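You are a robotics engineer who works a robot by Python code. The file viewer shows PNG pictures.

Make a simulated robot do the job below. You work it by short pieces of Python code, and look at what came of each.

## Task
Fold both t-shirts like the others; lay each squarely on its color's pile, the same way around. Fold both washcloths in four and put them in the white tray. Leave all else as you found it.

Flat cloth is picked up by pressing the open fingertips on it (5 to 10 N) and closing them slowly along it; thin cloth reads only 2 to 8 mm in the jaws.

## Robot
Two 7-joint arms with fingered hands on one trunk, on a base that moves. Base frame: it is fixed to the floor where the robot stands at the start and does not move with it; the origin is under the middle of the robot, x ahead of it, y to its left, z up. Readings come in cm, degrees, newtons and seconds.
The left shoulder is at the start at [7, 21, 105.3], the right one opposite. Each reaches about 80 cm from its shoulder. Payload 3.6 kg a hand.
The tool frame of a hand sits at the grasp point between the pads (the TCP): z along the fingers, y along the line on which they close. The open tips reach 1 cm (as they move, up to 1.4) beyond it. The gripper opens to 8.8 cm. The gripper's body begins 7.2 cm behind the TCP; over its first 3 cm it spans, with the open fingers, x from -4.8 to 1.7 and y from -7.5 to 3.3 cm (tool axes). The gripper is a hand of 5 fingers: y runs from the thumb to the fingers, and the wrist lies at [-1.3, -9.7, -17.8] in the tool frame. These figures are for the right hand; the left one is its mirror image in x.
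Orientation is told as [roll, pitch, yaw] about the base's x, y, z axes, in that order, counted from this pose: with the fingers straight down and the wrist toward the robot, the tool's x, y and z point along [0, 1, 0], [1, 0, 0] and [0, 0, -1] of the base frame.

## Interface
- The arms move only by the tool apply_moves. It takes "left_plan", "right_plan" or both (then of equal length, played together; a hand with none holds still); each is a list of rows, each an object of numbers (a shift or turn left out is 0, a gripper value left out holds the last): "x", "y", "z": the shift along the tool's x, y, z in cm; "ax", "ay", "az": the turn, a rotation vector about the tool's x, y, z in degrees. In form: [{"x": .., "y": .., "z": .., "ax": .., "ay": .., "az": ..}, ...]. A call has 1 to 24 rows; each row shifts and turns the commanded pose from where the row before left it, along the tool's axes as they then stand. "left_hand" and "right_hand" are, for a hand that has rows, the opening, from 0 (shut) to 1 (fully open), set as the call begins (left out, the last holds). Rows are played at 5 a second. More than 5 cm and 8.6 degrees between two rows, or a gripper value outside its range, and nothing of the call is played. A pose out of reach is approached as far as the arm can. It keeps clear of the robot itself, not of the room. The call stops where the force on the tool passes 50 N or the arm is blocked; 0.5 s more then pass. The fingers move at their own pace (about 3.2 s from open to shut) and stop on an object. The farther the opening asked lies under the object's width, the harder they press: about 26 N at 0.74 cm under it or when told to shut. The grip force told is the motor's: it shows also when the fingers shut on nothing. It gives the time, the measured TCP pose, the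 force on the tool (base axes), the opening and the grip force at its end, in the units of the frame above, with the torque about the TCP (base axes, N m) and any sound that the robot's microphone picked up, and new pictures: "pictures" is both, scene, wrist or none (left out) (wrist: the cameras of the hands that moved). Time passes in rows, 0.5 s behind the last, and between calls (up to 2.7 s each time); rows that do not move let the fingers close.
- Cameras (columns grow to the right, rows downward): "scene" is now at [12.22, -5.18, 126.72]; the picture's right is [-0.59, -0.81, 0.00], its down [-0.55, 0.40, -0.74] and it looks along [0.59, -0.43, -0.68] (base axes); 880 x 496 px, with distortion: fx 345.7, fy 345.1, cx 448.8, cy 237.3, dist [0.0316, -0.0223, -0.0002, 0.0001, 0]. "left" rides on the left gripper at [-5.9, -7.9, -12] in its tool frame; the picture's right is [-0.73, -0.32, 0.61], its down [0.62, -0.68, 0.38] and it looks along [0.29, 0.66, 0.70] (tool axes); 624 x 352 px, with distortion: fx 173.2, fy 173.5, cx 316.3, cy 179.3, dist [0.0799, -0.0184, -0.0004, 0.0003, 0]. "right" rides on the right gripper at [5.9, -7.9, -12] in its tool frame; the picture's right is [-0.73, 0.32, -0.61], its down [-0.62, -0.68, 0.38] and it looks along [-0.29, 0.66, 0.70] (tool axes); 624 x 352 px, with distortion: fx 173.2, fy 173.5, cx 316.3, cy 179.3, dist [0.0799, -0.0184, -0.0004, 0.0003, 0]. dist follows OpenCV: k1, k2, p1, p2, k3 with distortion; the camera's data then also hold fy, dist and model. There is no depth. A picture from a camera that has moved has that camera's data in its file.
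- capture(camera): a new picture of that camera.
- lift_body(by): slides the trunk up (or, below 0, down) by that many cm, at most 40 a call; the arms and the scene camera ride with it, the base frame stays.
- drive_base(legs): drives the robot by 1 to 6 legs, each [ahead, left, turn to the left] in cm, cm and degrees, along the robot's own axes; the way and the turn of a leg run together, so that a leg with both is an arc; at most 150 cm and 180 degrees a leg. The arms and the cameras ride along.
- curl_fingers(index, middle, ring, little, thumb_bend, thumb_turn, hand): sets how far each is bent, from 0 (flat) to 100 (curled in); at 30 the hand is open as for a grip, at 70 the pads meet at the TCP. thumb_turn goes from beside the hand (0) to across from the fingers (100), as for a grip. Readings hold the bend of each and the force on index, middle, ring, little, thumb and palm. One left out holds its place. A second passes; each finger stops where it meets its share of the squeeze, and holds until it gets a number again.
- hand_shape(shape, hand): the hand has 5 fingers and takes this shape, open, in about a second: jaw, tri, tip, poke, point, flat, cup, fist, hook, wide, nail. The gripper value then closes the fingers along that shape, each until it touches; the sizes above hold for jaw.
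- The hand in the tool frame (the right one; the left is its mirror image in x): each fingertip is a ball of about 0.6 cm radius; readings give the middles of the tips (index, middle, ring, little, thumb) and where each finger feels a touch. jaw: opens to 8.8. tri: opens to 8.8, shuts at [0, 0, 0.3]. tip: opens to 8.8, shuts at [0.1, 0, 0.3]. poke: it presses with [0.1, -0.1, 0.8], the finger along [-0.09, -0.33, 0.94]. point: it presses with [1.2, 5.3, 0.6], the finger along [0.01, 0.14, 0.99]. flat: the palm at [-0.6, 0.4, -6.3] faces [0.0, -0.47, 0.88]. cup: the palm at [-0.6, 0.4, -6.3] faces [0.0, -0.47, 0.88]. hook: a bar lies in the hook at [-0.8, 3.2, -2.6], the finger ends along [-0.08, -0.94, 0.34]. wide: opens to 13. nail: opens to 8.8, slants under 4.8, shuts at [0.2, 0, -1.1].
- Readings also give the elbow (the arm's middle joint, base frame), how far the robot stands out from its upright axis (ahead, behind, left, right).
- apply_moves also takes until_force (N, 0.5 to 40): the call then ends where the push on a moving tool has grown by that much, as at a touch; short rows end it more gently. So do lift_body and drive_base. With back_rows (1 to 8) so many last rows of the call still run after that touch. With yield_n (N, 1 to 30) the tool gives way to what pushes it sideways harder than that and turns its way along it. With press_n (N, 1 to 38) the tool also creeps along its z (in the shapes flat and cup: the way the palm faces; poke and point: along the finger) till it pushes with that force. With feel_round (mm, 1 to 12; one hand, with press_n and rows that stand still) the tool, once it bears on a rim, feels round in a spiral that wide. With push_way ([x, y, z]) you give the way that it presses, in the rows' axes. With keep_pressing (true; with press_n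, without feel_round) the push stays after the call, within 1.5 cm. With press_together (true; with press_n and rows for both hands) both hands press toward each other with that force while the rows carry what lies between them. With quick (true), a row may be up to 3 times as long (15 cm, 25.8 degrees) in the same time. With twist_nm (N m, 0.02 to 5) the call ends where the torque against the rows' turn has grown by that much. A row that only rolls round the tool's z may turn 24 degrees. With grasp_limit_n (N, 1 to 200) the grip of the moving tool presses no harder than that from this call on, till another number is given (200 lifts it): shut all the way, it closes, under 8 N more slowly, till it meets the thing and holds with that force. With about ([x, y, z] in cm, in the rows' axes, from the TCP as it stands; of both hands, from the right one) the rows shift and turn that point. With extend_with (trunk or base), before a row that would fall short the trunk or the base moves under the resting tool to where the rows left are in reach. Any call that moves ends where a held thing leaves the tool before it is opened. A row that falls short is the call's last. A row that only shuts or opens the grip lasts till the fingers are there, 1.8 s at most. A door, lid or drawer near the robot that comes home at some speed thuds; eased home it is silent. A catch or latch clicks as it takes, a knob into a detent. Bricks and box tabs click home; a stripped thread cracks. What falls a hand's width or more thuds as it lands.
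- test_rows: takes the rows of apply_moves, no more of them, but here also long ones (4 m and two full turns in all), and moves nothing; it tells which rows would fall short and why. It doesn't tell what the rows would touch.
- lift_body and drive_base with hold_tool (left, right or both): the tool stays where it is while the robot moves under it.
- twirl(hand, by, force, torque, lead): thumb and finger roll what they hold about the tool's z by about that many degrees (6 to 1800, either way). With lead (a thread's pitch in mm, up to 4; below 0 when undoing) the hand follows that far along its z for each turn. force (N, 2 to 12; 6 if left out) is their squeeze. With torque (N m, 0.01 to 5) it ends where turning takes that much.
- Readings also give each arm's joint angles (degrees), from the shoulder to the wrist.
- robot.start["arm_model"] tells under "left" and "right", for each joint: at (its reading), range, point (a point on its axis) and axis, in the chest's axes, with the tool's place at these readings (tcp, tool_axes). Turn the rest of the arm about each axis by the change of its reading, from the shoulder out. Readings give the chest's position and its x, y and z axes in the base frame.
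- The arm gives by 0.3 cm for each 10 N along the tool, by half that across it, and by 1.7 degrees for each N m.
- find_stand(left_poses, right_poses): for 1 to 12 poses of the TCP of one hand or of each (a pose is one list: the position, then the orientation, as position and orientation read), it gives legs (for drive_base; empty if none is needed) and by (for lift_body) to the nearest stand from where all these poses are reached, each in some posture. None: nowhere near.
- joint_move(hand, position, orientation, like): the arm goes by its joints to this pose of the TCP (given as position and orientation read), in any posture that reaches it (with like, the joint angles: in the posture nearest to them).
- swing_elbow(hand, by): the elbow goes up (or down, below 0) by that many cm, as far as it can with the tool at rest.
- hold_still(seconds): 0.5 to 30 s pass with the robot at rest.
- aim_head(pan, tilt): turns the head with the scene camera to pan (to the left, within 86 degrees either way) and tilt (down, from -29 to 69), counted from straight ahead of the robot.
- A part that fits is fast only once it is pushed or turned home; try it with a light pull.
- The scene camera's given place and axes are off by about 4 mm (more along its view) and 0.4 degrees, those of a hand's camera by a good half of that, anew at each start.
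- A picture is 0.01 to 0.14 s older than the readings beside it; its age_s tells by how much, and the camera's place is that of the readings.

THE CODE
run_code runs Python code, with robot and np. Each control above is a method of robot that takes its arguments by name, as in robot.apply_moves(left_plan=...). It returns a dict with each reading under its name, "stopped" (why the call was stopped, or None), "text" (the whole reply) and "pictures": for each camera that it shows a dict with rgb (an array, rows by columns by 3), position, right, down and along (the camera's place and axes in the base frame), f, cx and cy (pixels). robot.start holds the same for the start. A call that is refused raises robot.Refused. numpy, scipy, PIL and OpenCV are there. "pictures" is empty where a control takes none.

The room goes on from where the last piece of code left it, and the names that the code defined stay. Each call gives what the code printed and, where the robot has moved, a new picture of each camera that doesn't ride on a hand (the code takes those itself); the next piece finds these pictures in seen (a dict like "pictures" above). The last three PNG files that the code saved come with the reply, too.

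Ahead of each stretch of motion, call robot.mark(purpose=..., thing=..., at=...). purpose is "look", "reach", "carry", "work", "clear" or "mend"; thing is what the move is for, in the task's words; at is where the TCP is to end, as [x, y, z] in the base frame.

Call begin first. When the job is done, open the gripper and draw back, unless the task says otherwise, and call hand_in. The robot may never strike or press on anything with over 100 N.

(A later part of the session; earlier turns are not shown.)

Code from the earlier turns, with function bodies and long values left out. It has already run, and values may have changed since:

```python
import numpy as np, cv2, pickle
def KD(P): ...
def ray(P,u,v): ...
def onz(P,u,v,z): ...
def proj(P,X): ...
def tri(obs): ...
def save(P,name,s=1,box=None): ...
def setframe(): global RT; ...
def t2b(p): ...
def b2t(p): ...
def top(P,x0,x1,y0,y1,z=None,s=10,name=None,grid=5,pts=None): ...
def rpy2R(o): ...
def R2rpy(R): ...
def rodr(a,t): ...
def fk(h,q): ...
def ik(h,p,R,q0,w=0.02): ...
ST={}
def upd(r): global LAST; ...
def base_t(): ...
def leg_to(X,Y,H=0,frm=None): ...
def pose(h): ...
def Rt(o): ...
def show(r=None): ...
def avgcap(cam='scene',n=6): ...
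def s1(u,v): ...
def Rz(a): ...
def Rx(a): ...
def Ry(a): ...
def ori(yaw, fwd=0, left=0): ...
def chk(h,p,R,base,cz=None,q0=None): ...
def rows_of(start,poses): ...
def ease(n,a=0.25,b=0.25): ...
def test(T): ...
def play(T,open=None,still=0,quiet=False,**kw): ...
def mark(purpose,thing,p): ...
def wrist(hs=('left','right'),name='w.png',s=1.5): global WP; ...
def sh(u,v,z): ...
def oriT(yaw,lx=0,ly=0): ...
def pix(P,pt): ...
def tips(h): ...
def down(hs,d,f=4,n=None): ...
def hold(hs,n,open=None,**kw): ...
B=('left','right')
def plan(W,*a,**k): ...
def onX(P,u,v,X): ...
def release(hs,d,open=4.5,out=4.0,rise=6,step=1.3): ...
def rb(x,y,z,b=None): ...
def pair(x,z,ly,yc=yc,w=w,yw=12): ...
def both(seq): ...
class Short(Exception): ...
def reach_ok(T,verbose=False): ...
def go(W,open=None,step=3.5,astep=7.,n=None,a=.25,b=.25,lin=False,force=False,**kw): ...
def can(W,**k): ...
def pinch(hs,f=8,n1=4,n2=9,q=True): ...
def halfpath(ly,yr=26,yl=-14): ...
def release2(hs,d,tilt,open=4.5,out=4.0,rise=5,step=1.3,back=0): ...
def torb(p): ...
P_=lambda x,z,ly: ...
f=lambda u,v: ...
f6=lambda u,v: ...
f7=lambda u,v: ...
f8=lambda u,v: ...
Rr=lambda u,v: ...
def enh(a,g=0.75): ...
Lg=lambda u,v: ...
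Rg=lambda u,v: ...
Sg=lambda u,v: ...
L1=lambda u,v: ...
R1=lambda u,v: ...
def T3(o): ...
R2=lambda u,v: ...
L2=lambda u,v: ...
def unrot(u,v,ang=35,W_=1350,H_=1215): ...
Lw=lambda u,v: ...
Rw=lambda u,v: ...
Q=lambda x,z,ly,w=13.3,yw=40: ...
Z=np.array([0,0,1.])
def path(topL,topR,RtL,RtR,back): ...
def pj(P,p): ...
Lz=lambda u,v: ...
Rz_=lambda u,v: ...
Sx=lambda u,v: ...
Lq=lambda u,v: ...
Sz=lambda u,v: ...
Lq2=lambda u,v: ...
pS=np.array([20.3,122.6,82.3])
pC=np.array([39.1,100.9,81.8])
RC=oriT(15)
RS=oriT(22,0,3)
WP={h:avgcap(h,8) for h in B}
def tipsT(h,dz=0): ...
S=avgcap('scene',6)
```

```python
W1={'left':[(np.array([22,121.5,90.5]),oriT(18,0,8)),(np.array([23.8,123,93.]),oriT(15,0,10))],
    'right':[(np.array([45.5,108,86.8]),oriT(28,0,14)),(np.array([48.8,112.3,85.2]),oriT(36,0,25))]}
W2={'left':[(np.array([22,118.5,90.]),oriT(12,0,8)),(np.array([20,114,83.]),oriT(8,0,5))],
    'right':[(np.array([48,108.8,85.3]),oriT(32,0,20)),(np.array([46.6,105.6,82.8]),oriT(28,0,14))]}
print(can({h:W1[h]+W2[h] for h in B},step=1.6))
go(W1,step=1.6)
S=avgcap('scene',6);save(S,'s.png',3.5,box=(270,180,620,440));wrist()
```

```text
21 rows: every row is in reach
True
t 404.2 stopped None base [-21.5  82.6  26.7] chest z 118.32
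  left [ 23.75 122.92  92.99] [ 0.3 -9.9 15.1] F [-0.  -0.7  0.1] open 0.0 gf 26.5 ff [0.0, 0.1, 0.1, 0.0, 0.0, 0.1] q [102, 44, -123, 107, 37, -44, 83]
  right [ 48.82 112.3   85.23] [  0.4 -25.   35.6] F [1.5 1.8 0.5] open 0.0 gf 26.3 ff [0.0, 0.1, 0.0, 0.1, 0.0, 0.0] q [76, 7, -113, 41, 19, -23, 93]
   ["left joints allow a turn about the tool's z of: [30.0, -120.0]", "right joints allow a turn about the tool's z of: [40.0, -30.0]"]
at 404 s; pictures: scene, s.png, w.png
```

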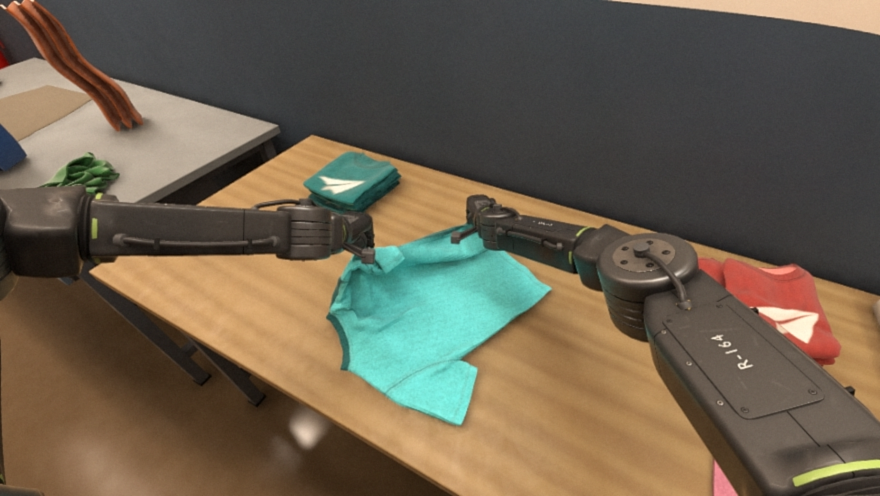

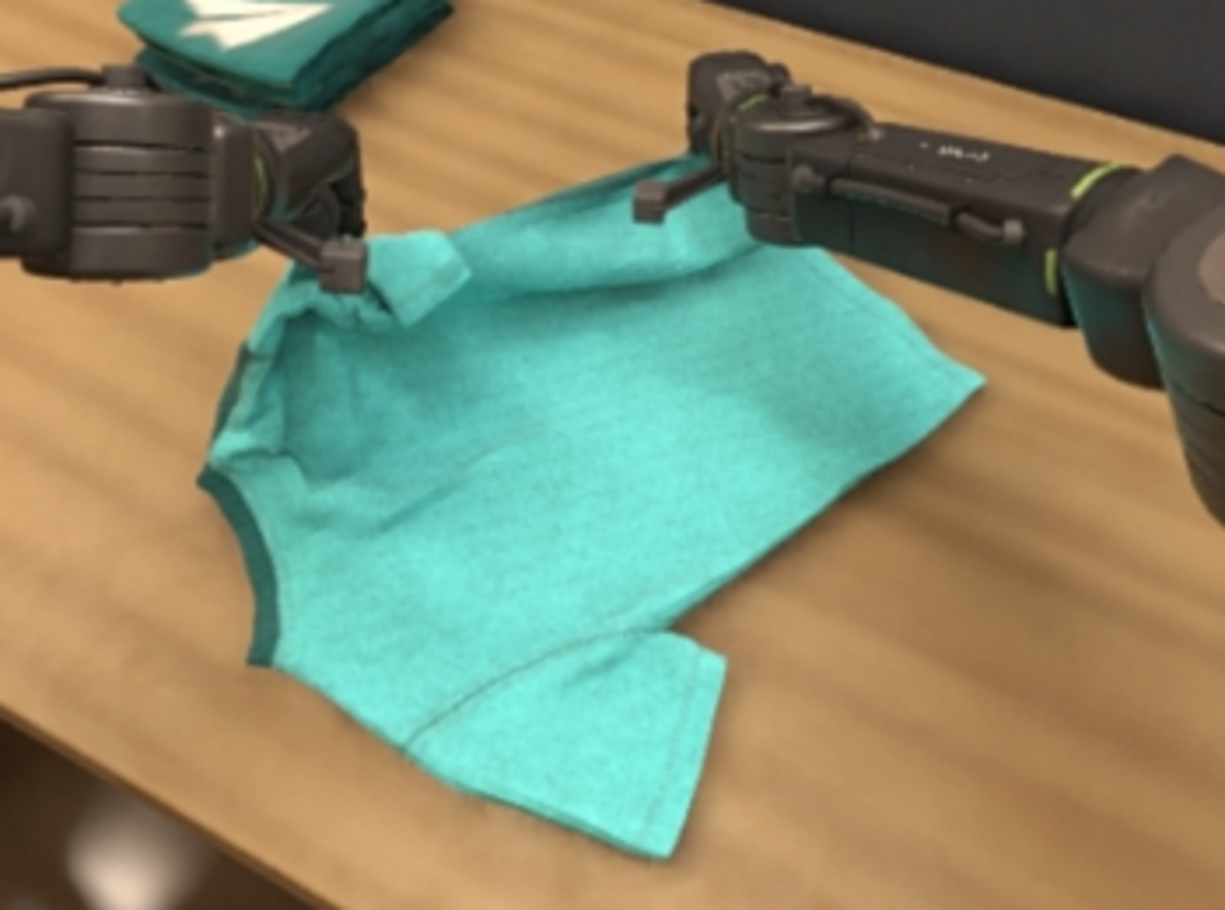

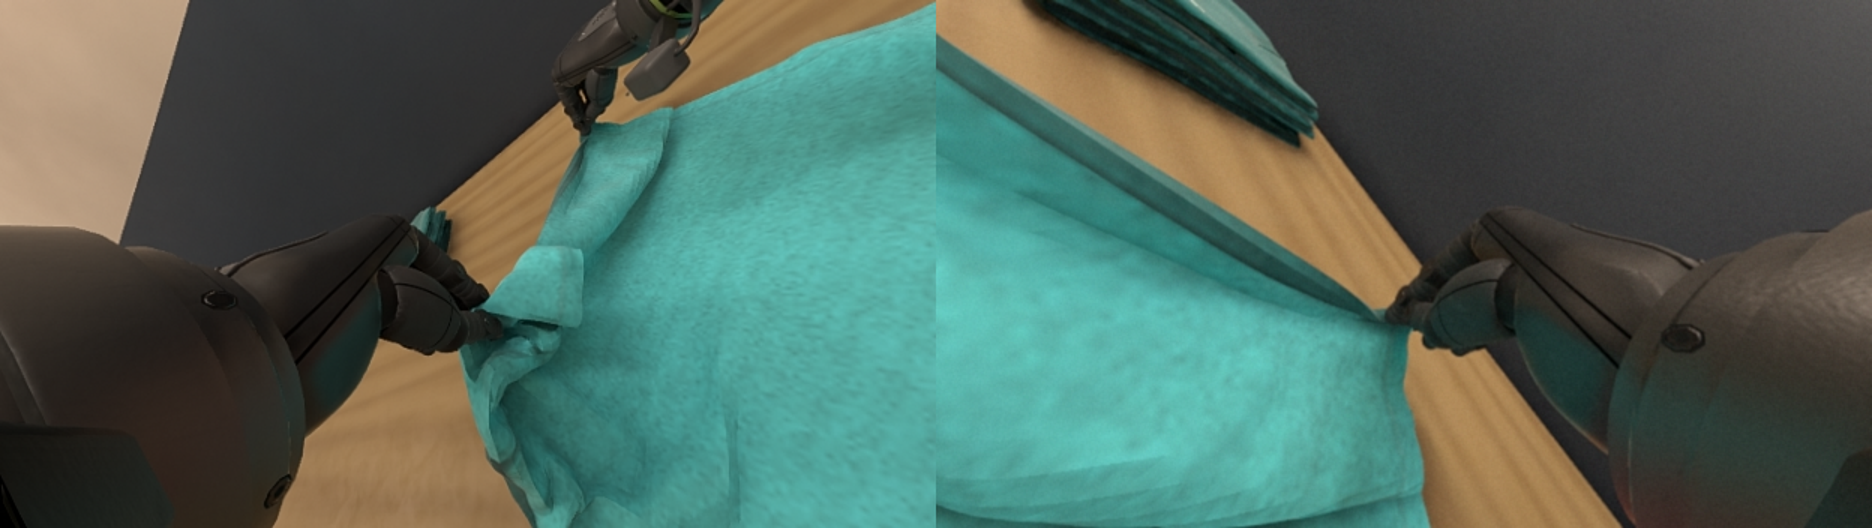

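```python
W={'left':[(np.array([23.5,125,92.]),oriT(15,0,10)),(np.array([23.5,127.5,91.]),oriT(15,0,10))],
    'right':[(np.array([48.8,114.3,86.]),oriT(38,0,28)),(np.array([48.6,116.5,83.5]),oriT(40,0,28))]}
go(W,step=1.2)
S=avgcap('scene',6);save(S,'s.png',3.5,box=(270,180,620,440));wrist()
```

```text
6 rows: right hand would fall short: row 5, 6 (row 5: the arm is stretched; short by 0.6 cm and 0.0 degrees; the last pose is in reach with the trunk moved by -5.0 cm; with extend_with the robot looks for a place from which the rows are in reach)
Traceback (most recent call last):
  File "code117", line 3, in <module>
    go(W,step=1.2)
    ~~^^^^^^^^^^^^
  File "code53", line 12, in go
    if not reach_ok(T) and not force: raise Short('not played')
                                      ^^^^^^^^^^^^^^^^^^^^^^^^^
Short: not played
at 404 s; pictures: scene
```

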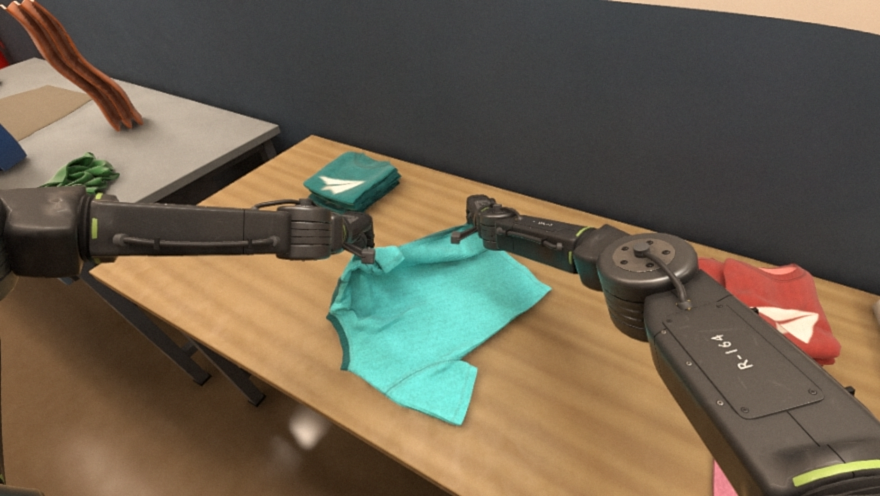

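```python
W={'left':[(np.array([23.3,125,92.]),oriT(15,0,10)),(np.array([23,127.5,91.]),oriT(15,0,10))],
    'right':[(np.array([48.4,114.3,86.3]),oriT(39,0,27)),(np.array([47.9,116.3,84.5]),oriT(42,0,27))]}
go(W,step=1.2)
S=avgcap('scene',6);save(S,'s.png',3.5,box=(270,180,620,440));wrist()
```

```text
t 406.3 stopped None base [-21.5  82.6  26.7] chest z 118.32
  left [ 23.06 127.55  91.02] [-0.3 -9.9 15.2] F [-0.2 -0.2  0.4] open 0.0 gf 25.9 ff [0.0, 0.1, 0.0, 0.1, 0.1, 0.0] q [100, 48, -124, 102, 37, -36, 78]
  right [ 47.97 116.33  84.47] [ -0.3 -26.9  42.1] F [1.2 1.6 0.4] open 0.0 gf 26.3 ff [0.0, 0.1, 0.0, 0.0, 0.1, 0.0] q [72, -6, -119, 16, 30, -7, 84]
   ["left joints allow a turn about the tool's z of: [20.0, -130.0]", "right joints allow a turn about the tool's z of: [10.0, 0.0]"]
at 406 s; pictures: scene, s.png, w.png
```

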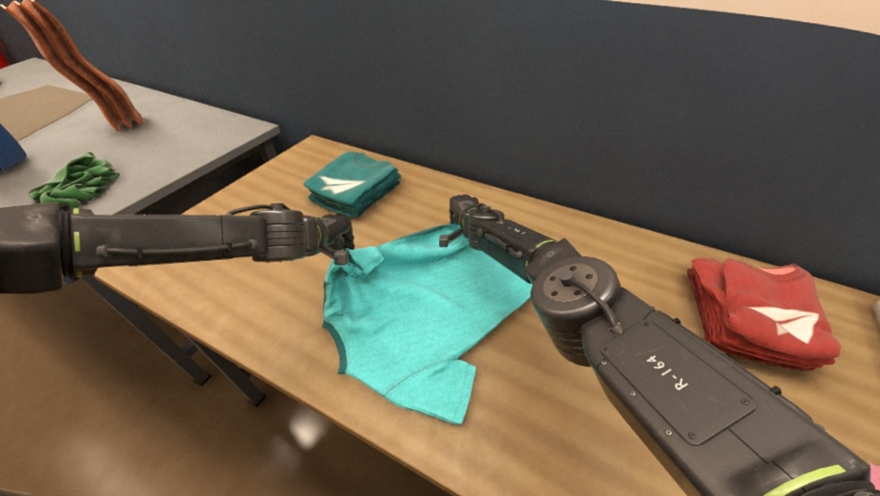

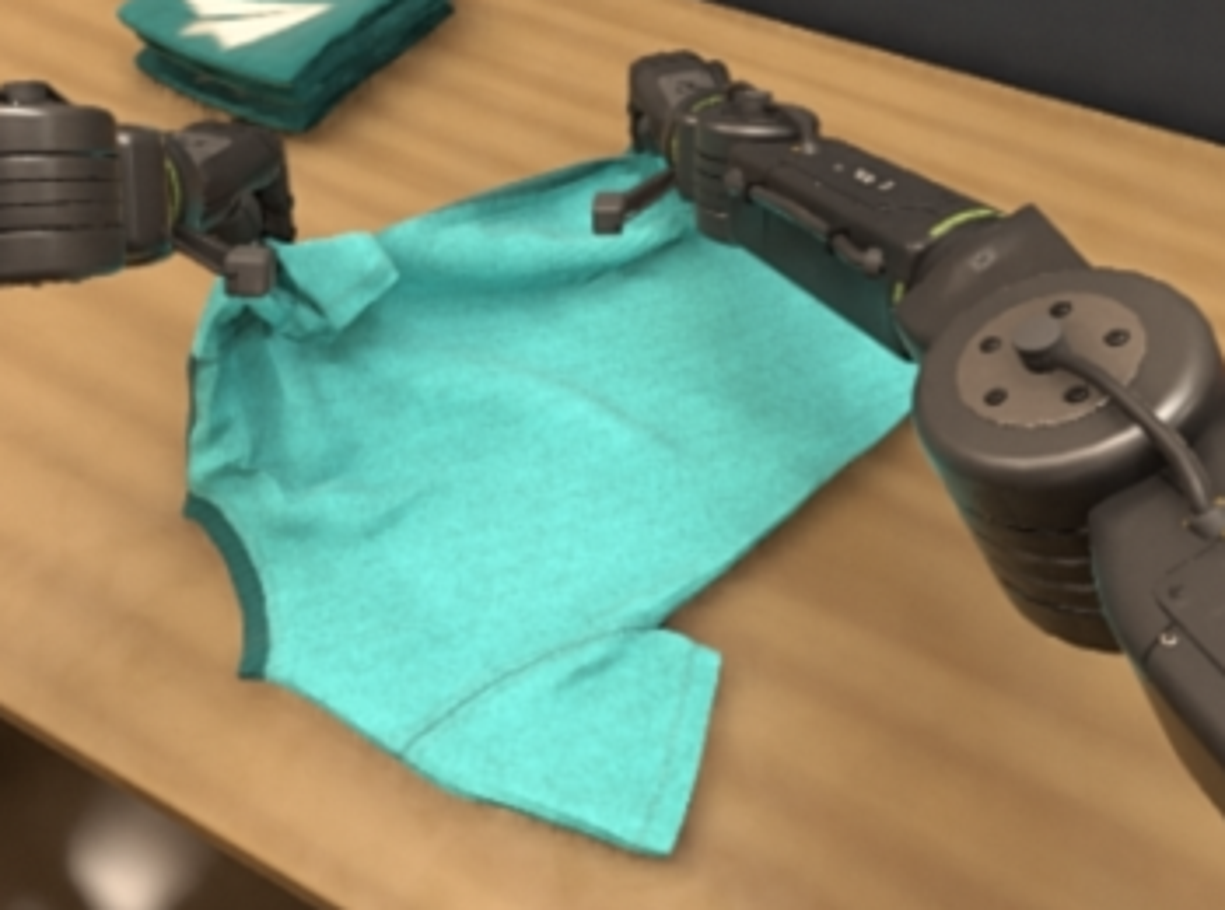

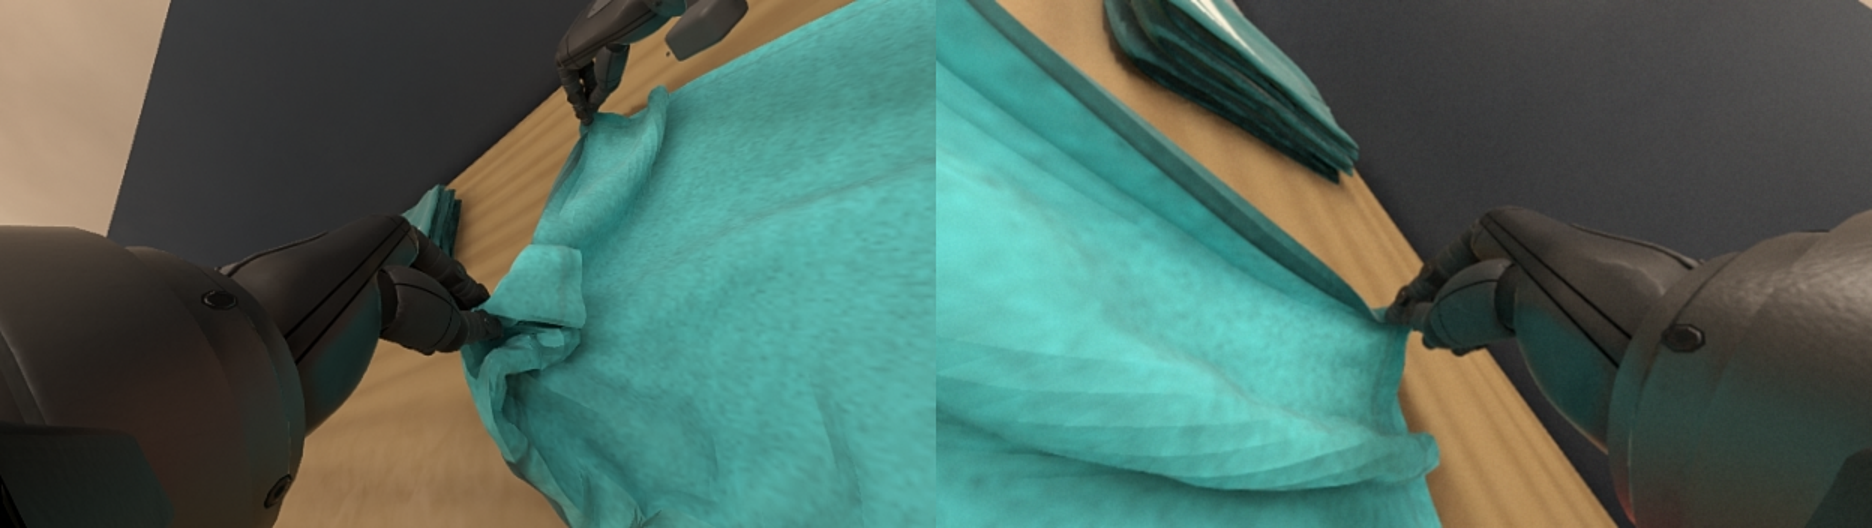

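```python
W={'left':[(np.array([21.5,121,97.5]),oriT(12,0,16)),(np.array([18.8,113,104.5]),oriT(8,0,25))],
    'right':[(np.array([46,109,92.]),oriT(42,0,28)),(np.array([43,100,100.5]),oriT(42,0,30))]}
go(W,step=2)
S=avgcap('scene',6);save(S,'s.png',3.5,box=(270,180,620,440));wrist()
```

```text
t 410.5 stopped None base [-21.5  82.6  26.7] chest z 118.4
  left [ 18.67 112.86 104.47] [  0.2 -25.    7.6] F [-1.2 -0.2  0.8] open 0.0 gf 26.0 ff [0.0, 0.0, 0.1, 0.0, 0.1, 0.1] q [109, 50, -114, 136, 25, -61, 92]
  right [ 42.89  99.8  100.51] [ -0.1 -30.1  41.9] F [ 1.9  2.  -0.1] open 0.0 gf 25.8 ff [0.0, 0.1, 0.0, 0.0, 0.0, 0.0] q [94, 46, -109, 102, 16, -39, 87]
   ["left joints allow a turn about the tool's z of: [50.0, -80.0]", "right joints allow a turn about the tool's z of: [150.0, -340.0]"]
at 411 s; pictures: scene, s.png, w.png
```

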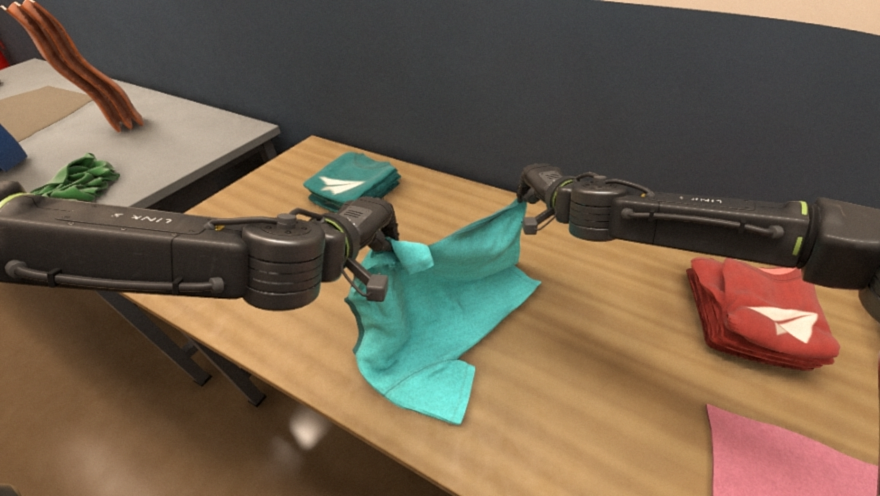

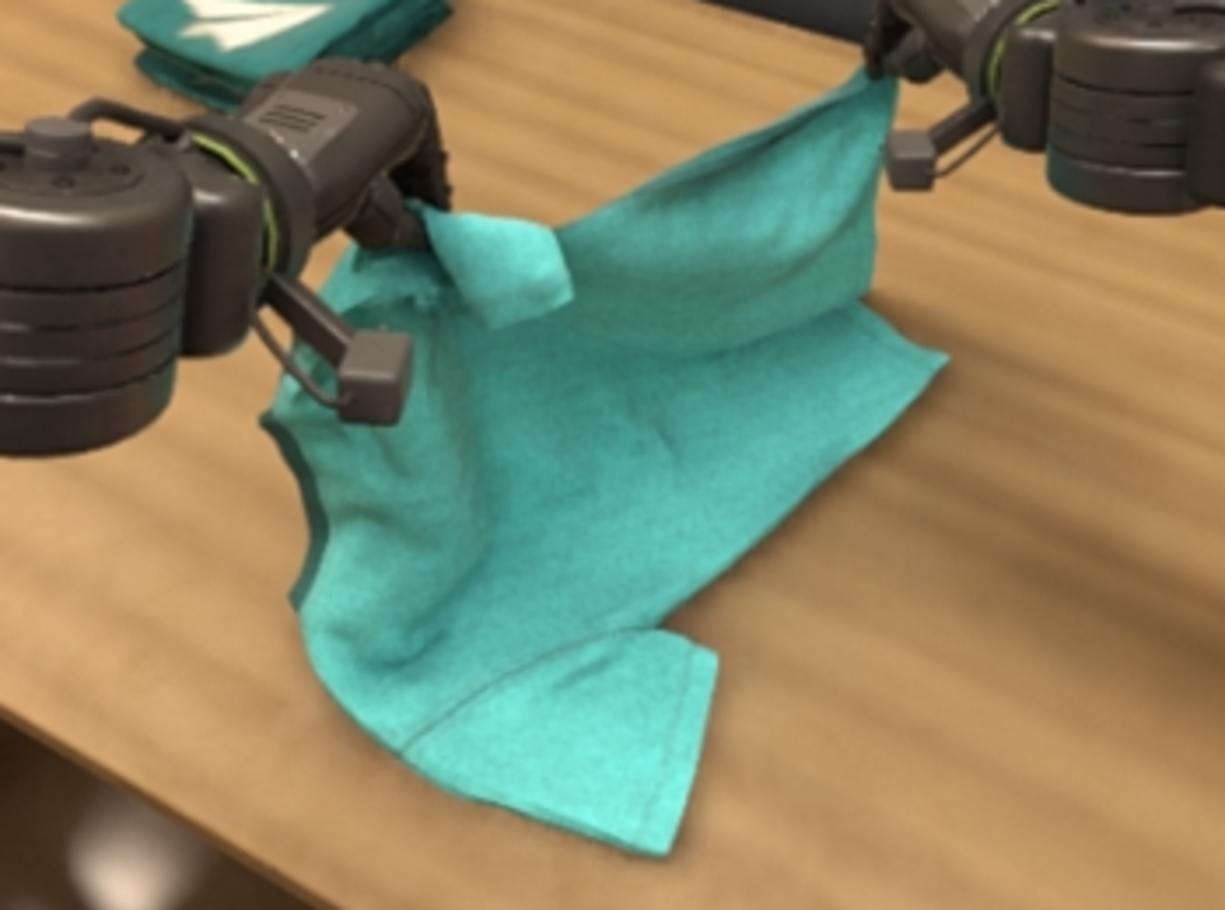

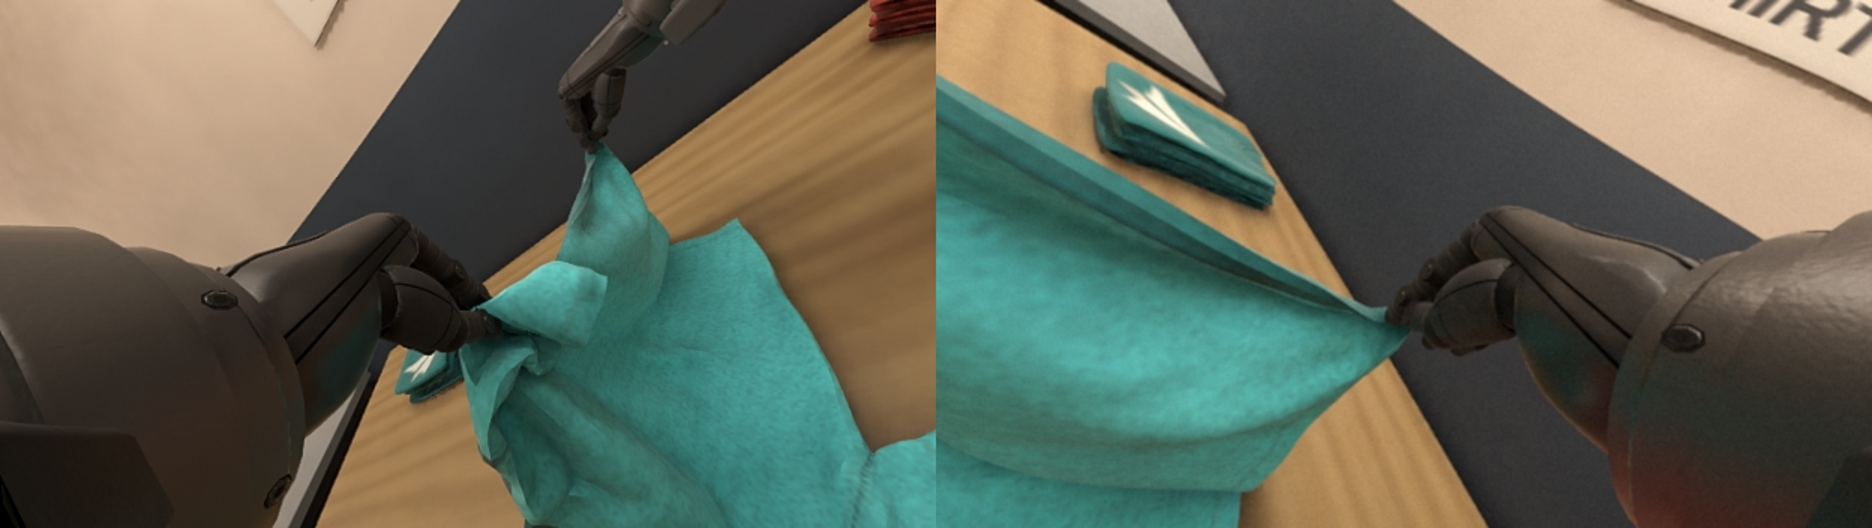

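```python
print(b2t(onz(S,270+948/3.5,180+358/3.5,80.4)).round(1))
W={'left':[(np.array([20.8,119.8,97.5]),oriT(10,0,17)),(np.array([21.8,126,90.]),oriT(12,0,10))],
    'right':[(np.array([45.6,107,94.3]),oriT(42,0,28)),(np.array([47.8,113.5,87.3]),oriT(40,0,25))]}
go(W,step=1.8,quiet=True)
S=avgcap('scene',6);save(S,'s.png',3.5,box=(270,180,620,440));wrist()
```

```text
[41.8 92.4 80.4]
at 415 s; pictures: scene, s.png, w.png
```

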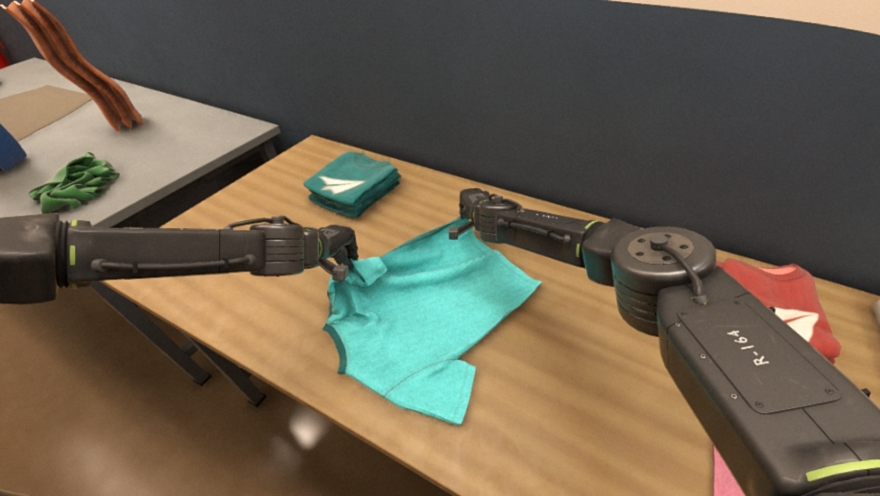

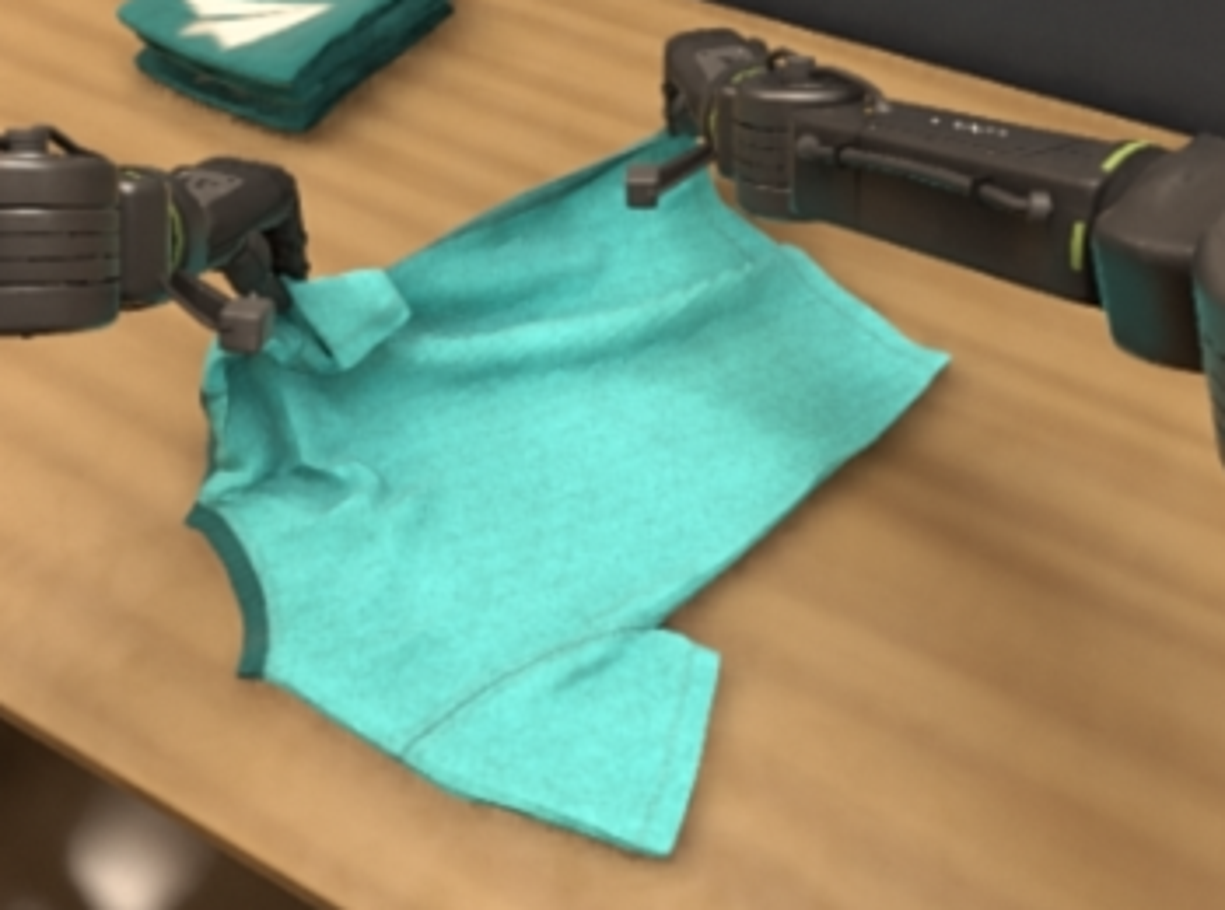

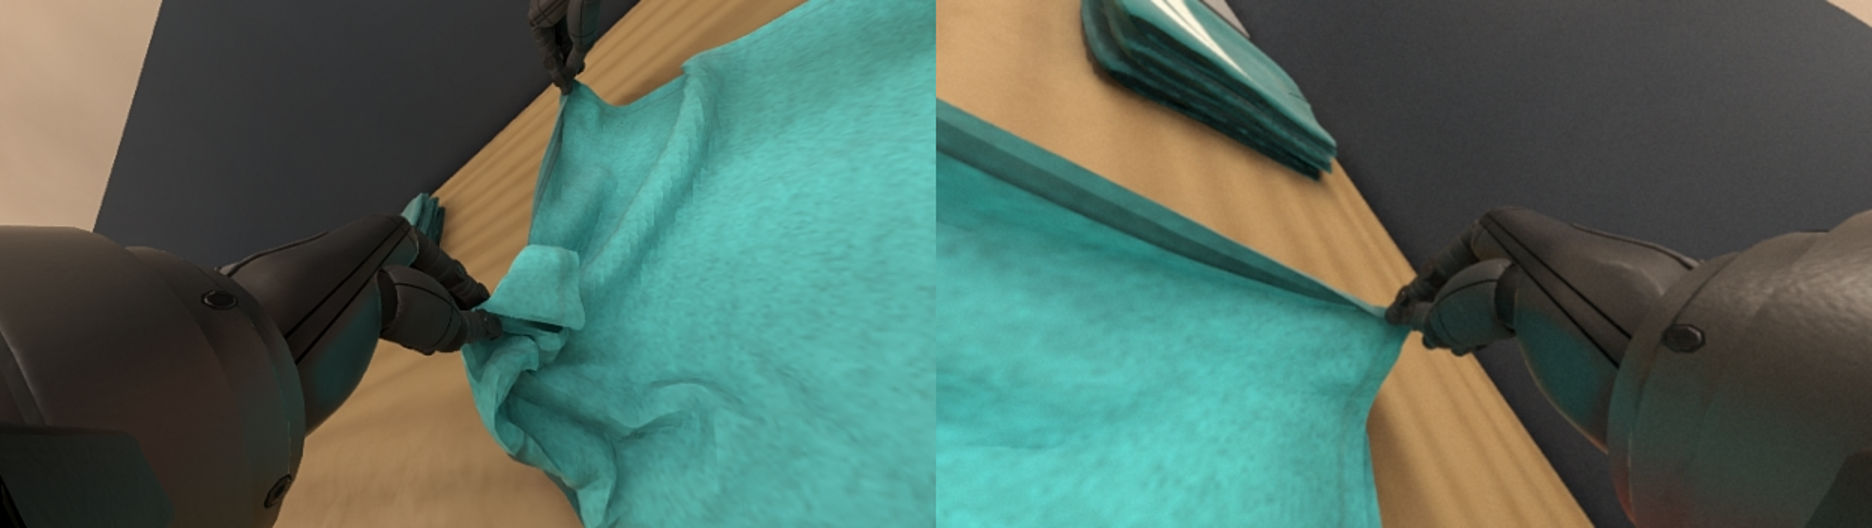

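```python
W={'left':[(np.array([20.8,121.5,88.]),oriT(10,0,8)),(np.array([19.3,116.8,83.2]),oriT(8,0,5))],
    'right':[(np.array([47.6,112.6,85.]),oriT(38,0,22)),(np.array([46.5,109.5,82.8]),oriT(35,0,18))]}
go(W,step=1.4)
S=avgcap('scene',6);save(S,'s.png',3.5,box=(270,180,620,440));wrist()
top(S,0,60,80,140,z=81,s=14,name='t.png');pass
```

```text
t 417.6 stopped None base [-21.5  82.6  26.7] chest z 118.25
  left [ 19.32 116.75  83.2 ] [-0.  -5.   8.2] F [0.1 0.2 0.3] open 0.0 gf 26.2 ff [0.1, 0.0, 0.0, 0.1, 0.1, 0.0] q [89, 41, -124, 110, 24, -45, 89]
  right [ 46.49 109.46  82.85] [ -0.1 -17.7  35. ] F [1.1 1.6 0. ] open 0.0 gf 26.0 ff [0.1, 0.1, 0.0, 0.0, 0.0, 0.1] q [78, 12, -115, 52, 29, -28, 86]
   ["left joints allow a turn about the tool's z of: [40.0, -130.0]", "right joints allow a turn about the tool's z of: [50.0, -30.0]"]
at 418 s; pictures: scene, s.png, w.png, t.png
```

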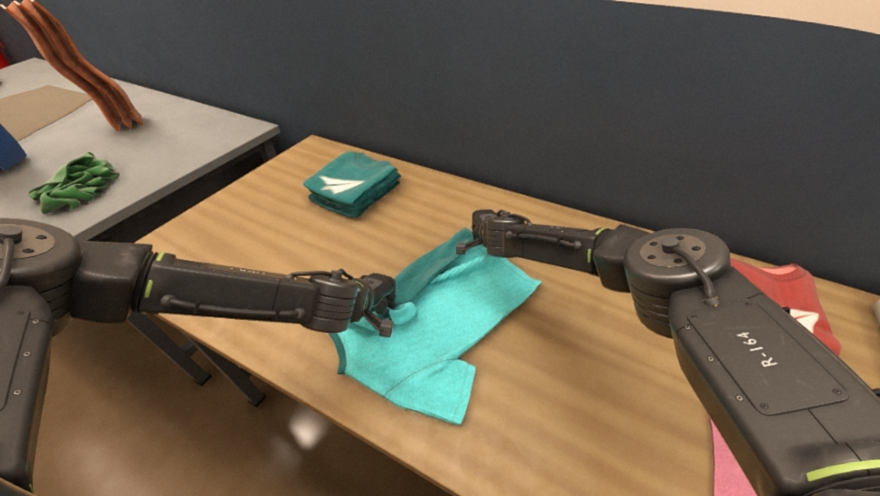

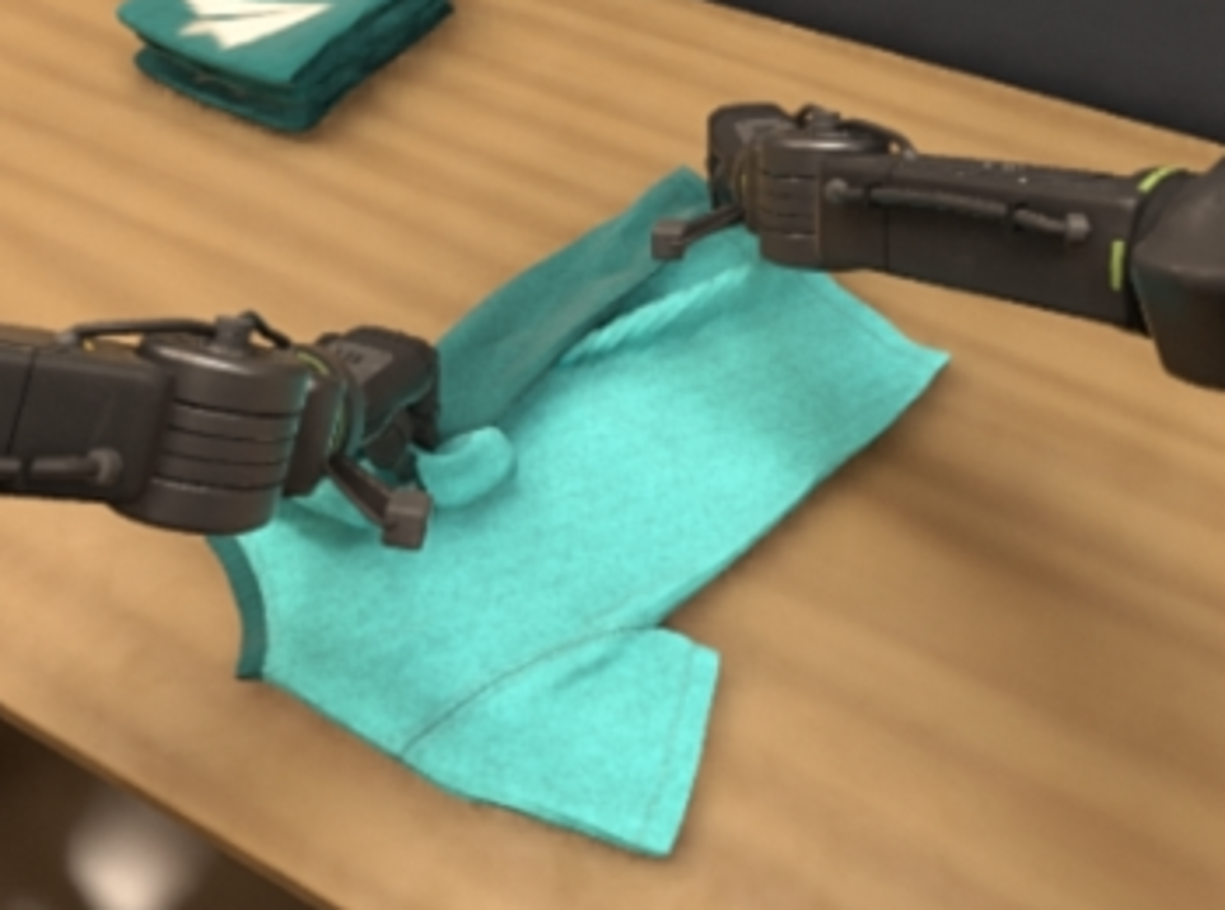

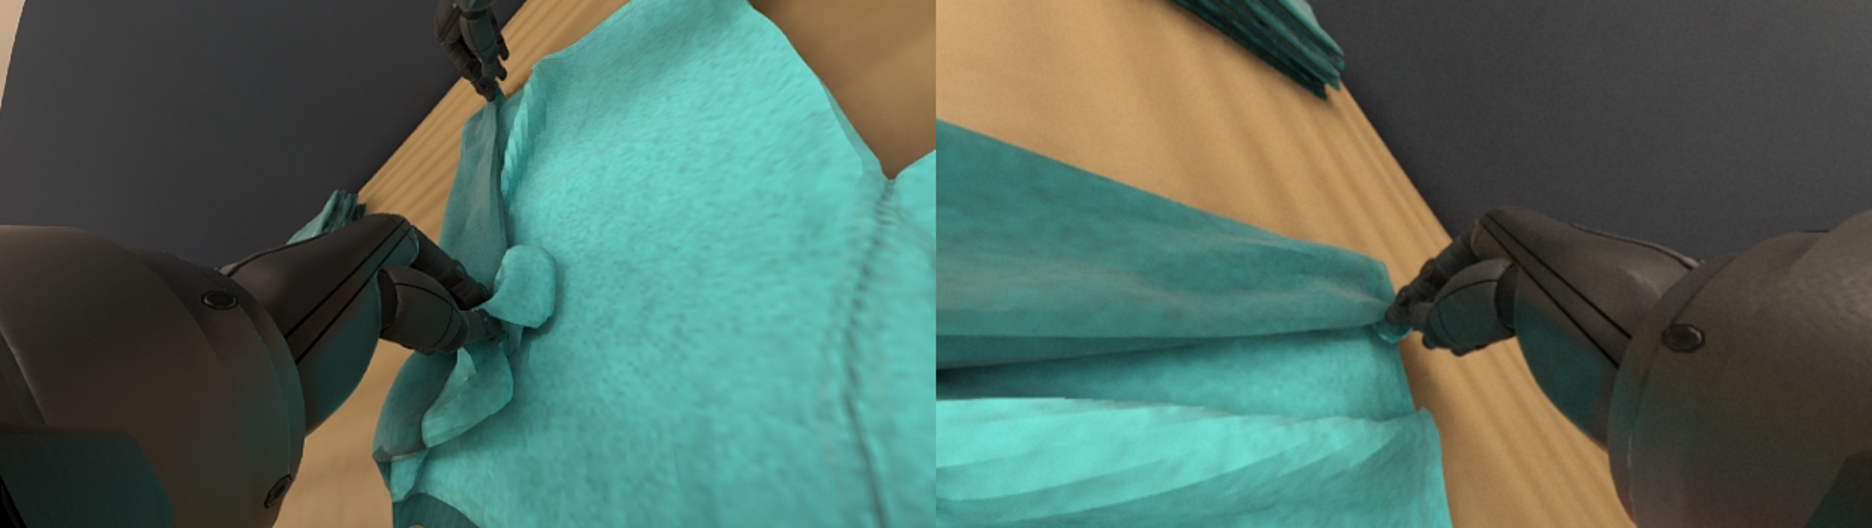

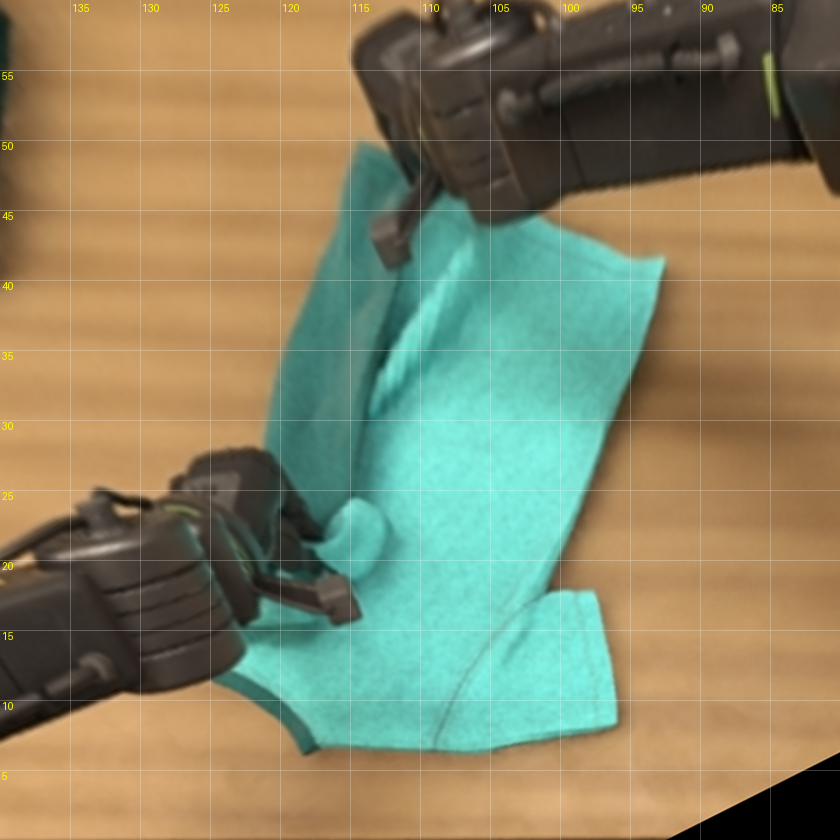

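```python
pl,Rl=pose('left');pr,Rr_=pose('right')
dl=np.array([-0.1,-1,0]);dr=np.array([-0.3,-0.95,0])
mark('clear','green t-shirt',[42,98,89])
W={'left':[pl+dl*.5-Z*.3,pl+dl*2+Z*.0,pl+dl*3.2+Z*2.2,(np.array([14.5,108,90.]),oriT(0,0,3))],
   'right':[pr+dr*.6-Z*.2,pr+dr*1.8+Z*.2,pr+dr*2.5+Z*2.2,(np.array([42,98,89.]),oriT(42,0,8))]}
go(W,open=4.8,step=1.4,a=.6,b=.2)
S=avgcap('scene',6);save(S,'s.png',3.5,box=(270,180,620,440));wrist()
top(S,0,60,80,140,z=80.8,s=14,name='t.png');pass
```

```text
t 421.9 stopped None base [-21.5  82.6  26.7] chest z 118.3
  left [ 14.53 108.03  89.95] [ 0.  -2.8 -0. ] F [0.1 0.  0.6] open 4.79 gf 0.1 ff [0.0, 0.1, 0.0, 0.0, 0.0, 0.0] q [96, 39, -121, 130, 32, -56, 87]
  right [41.93 98.01 89.04] [ 0.1 -8.2 41.8] F [ 0.9  0.7 -0.3] open 4.79 gf 0.1 ff [0.0, 0.0, 0.0, 0.1, 0.1, 0.0] q [95, 37, -122, 89, 45, -32, 72]
   ["left joints allow a turn about the tool's z of: [40.0, -120.0]", "right joints allow a turn about the tool's z of: [110.0, -20.0]"]
at 422 s; pictures: scene, s.png, w.png, t.png
```

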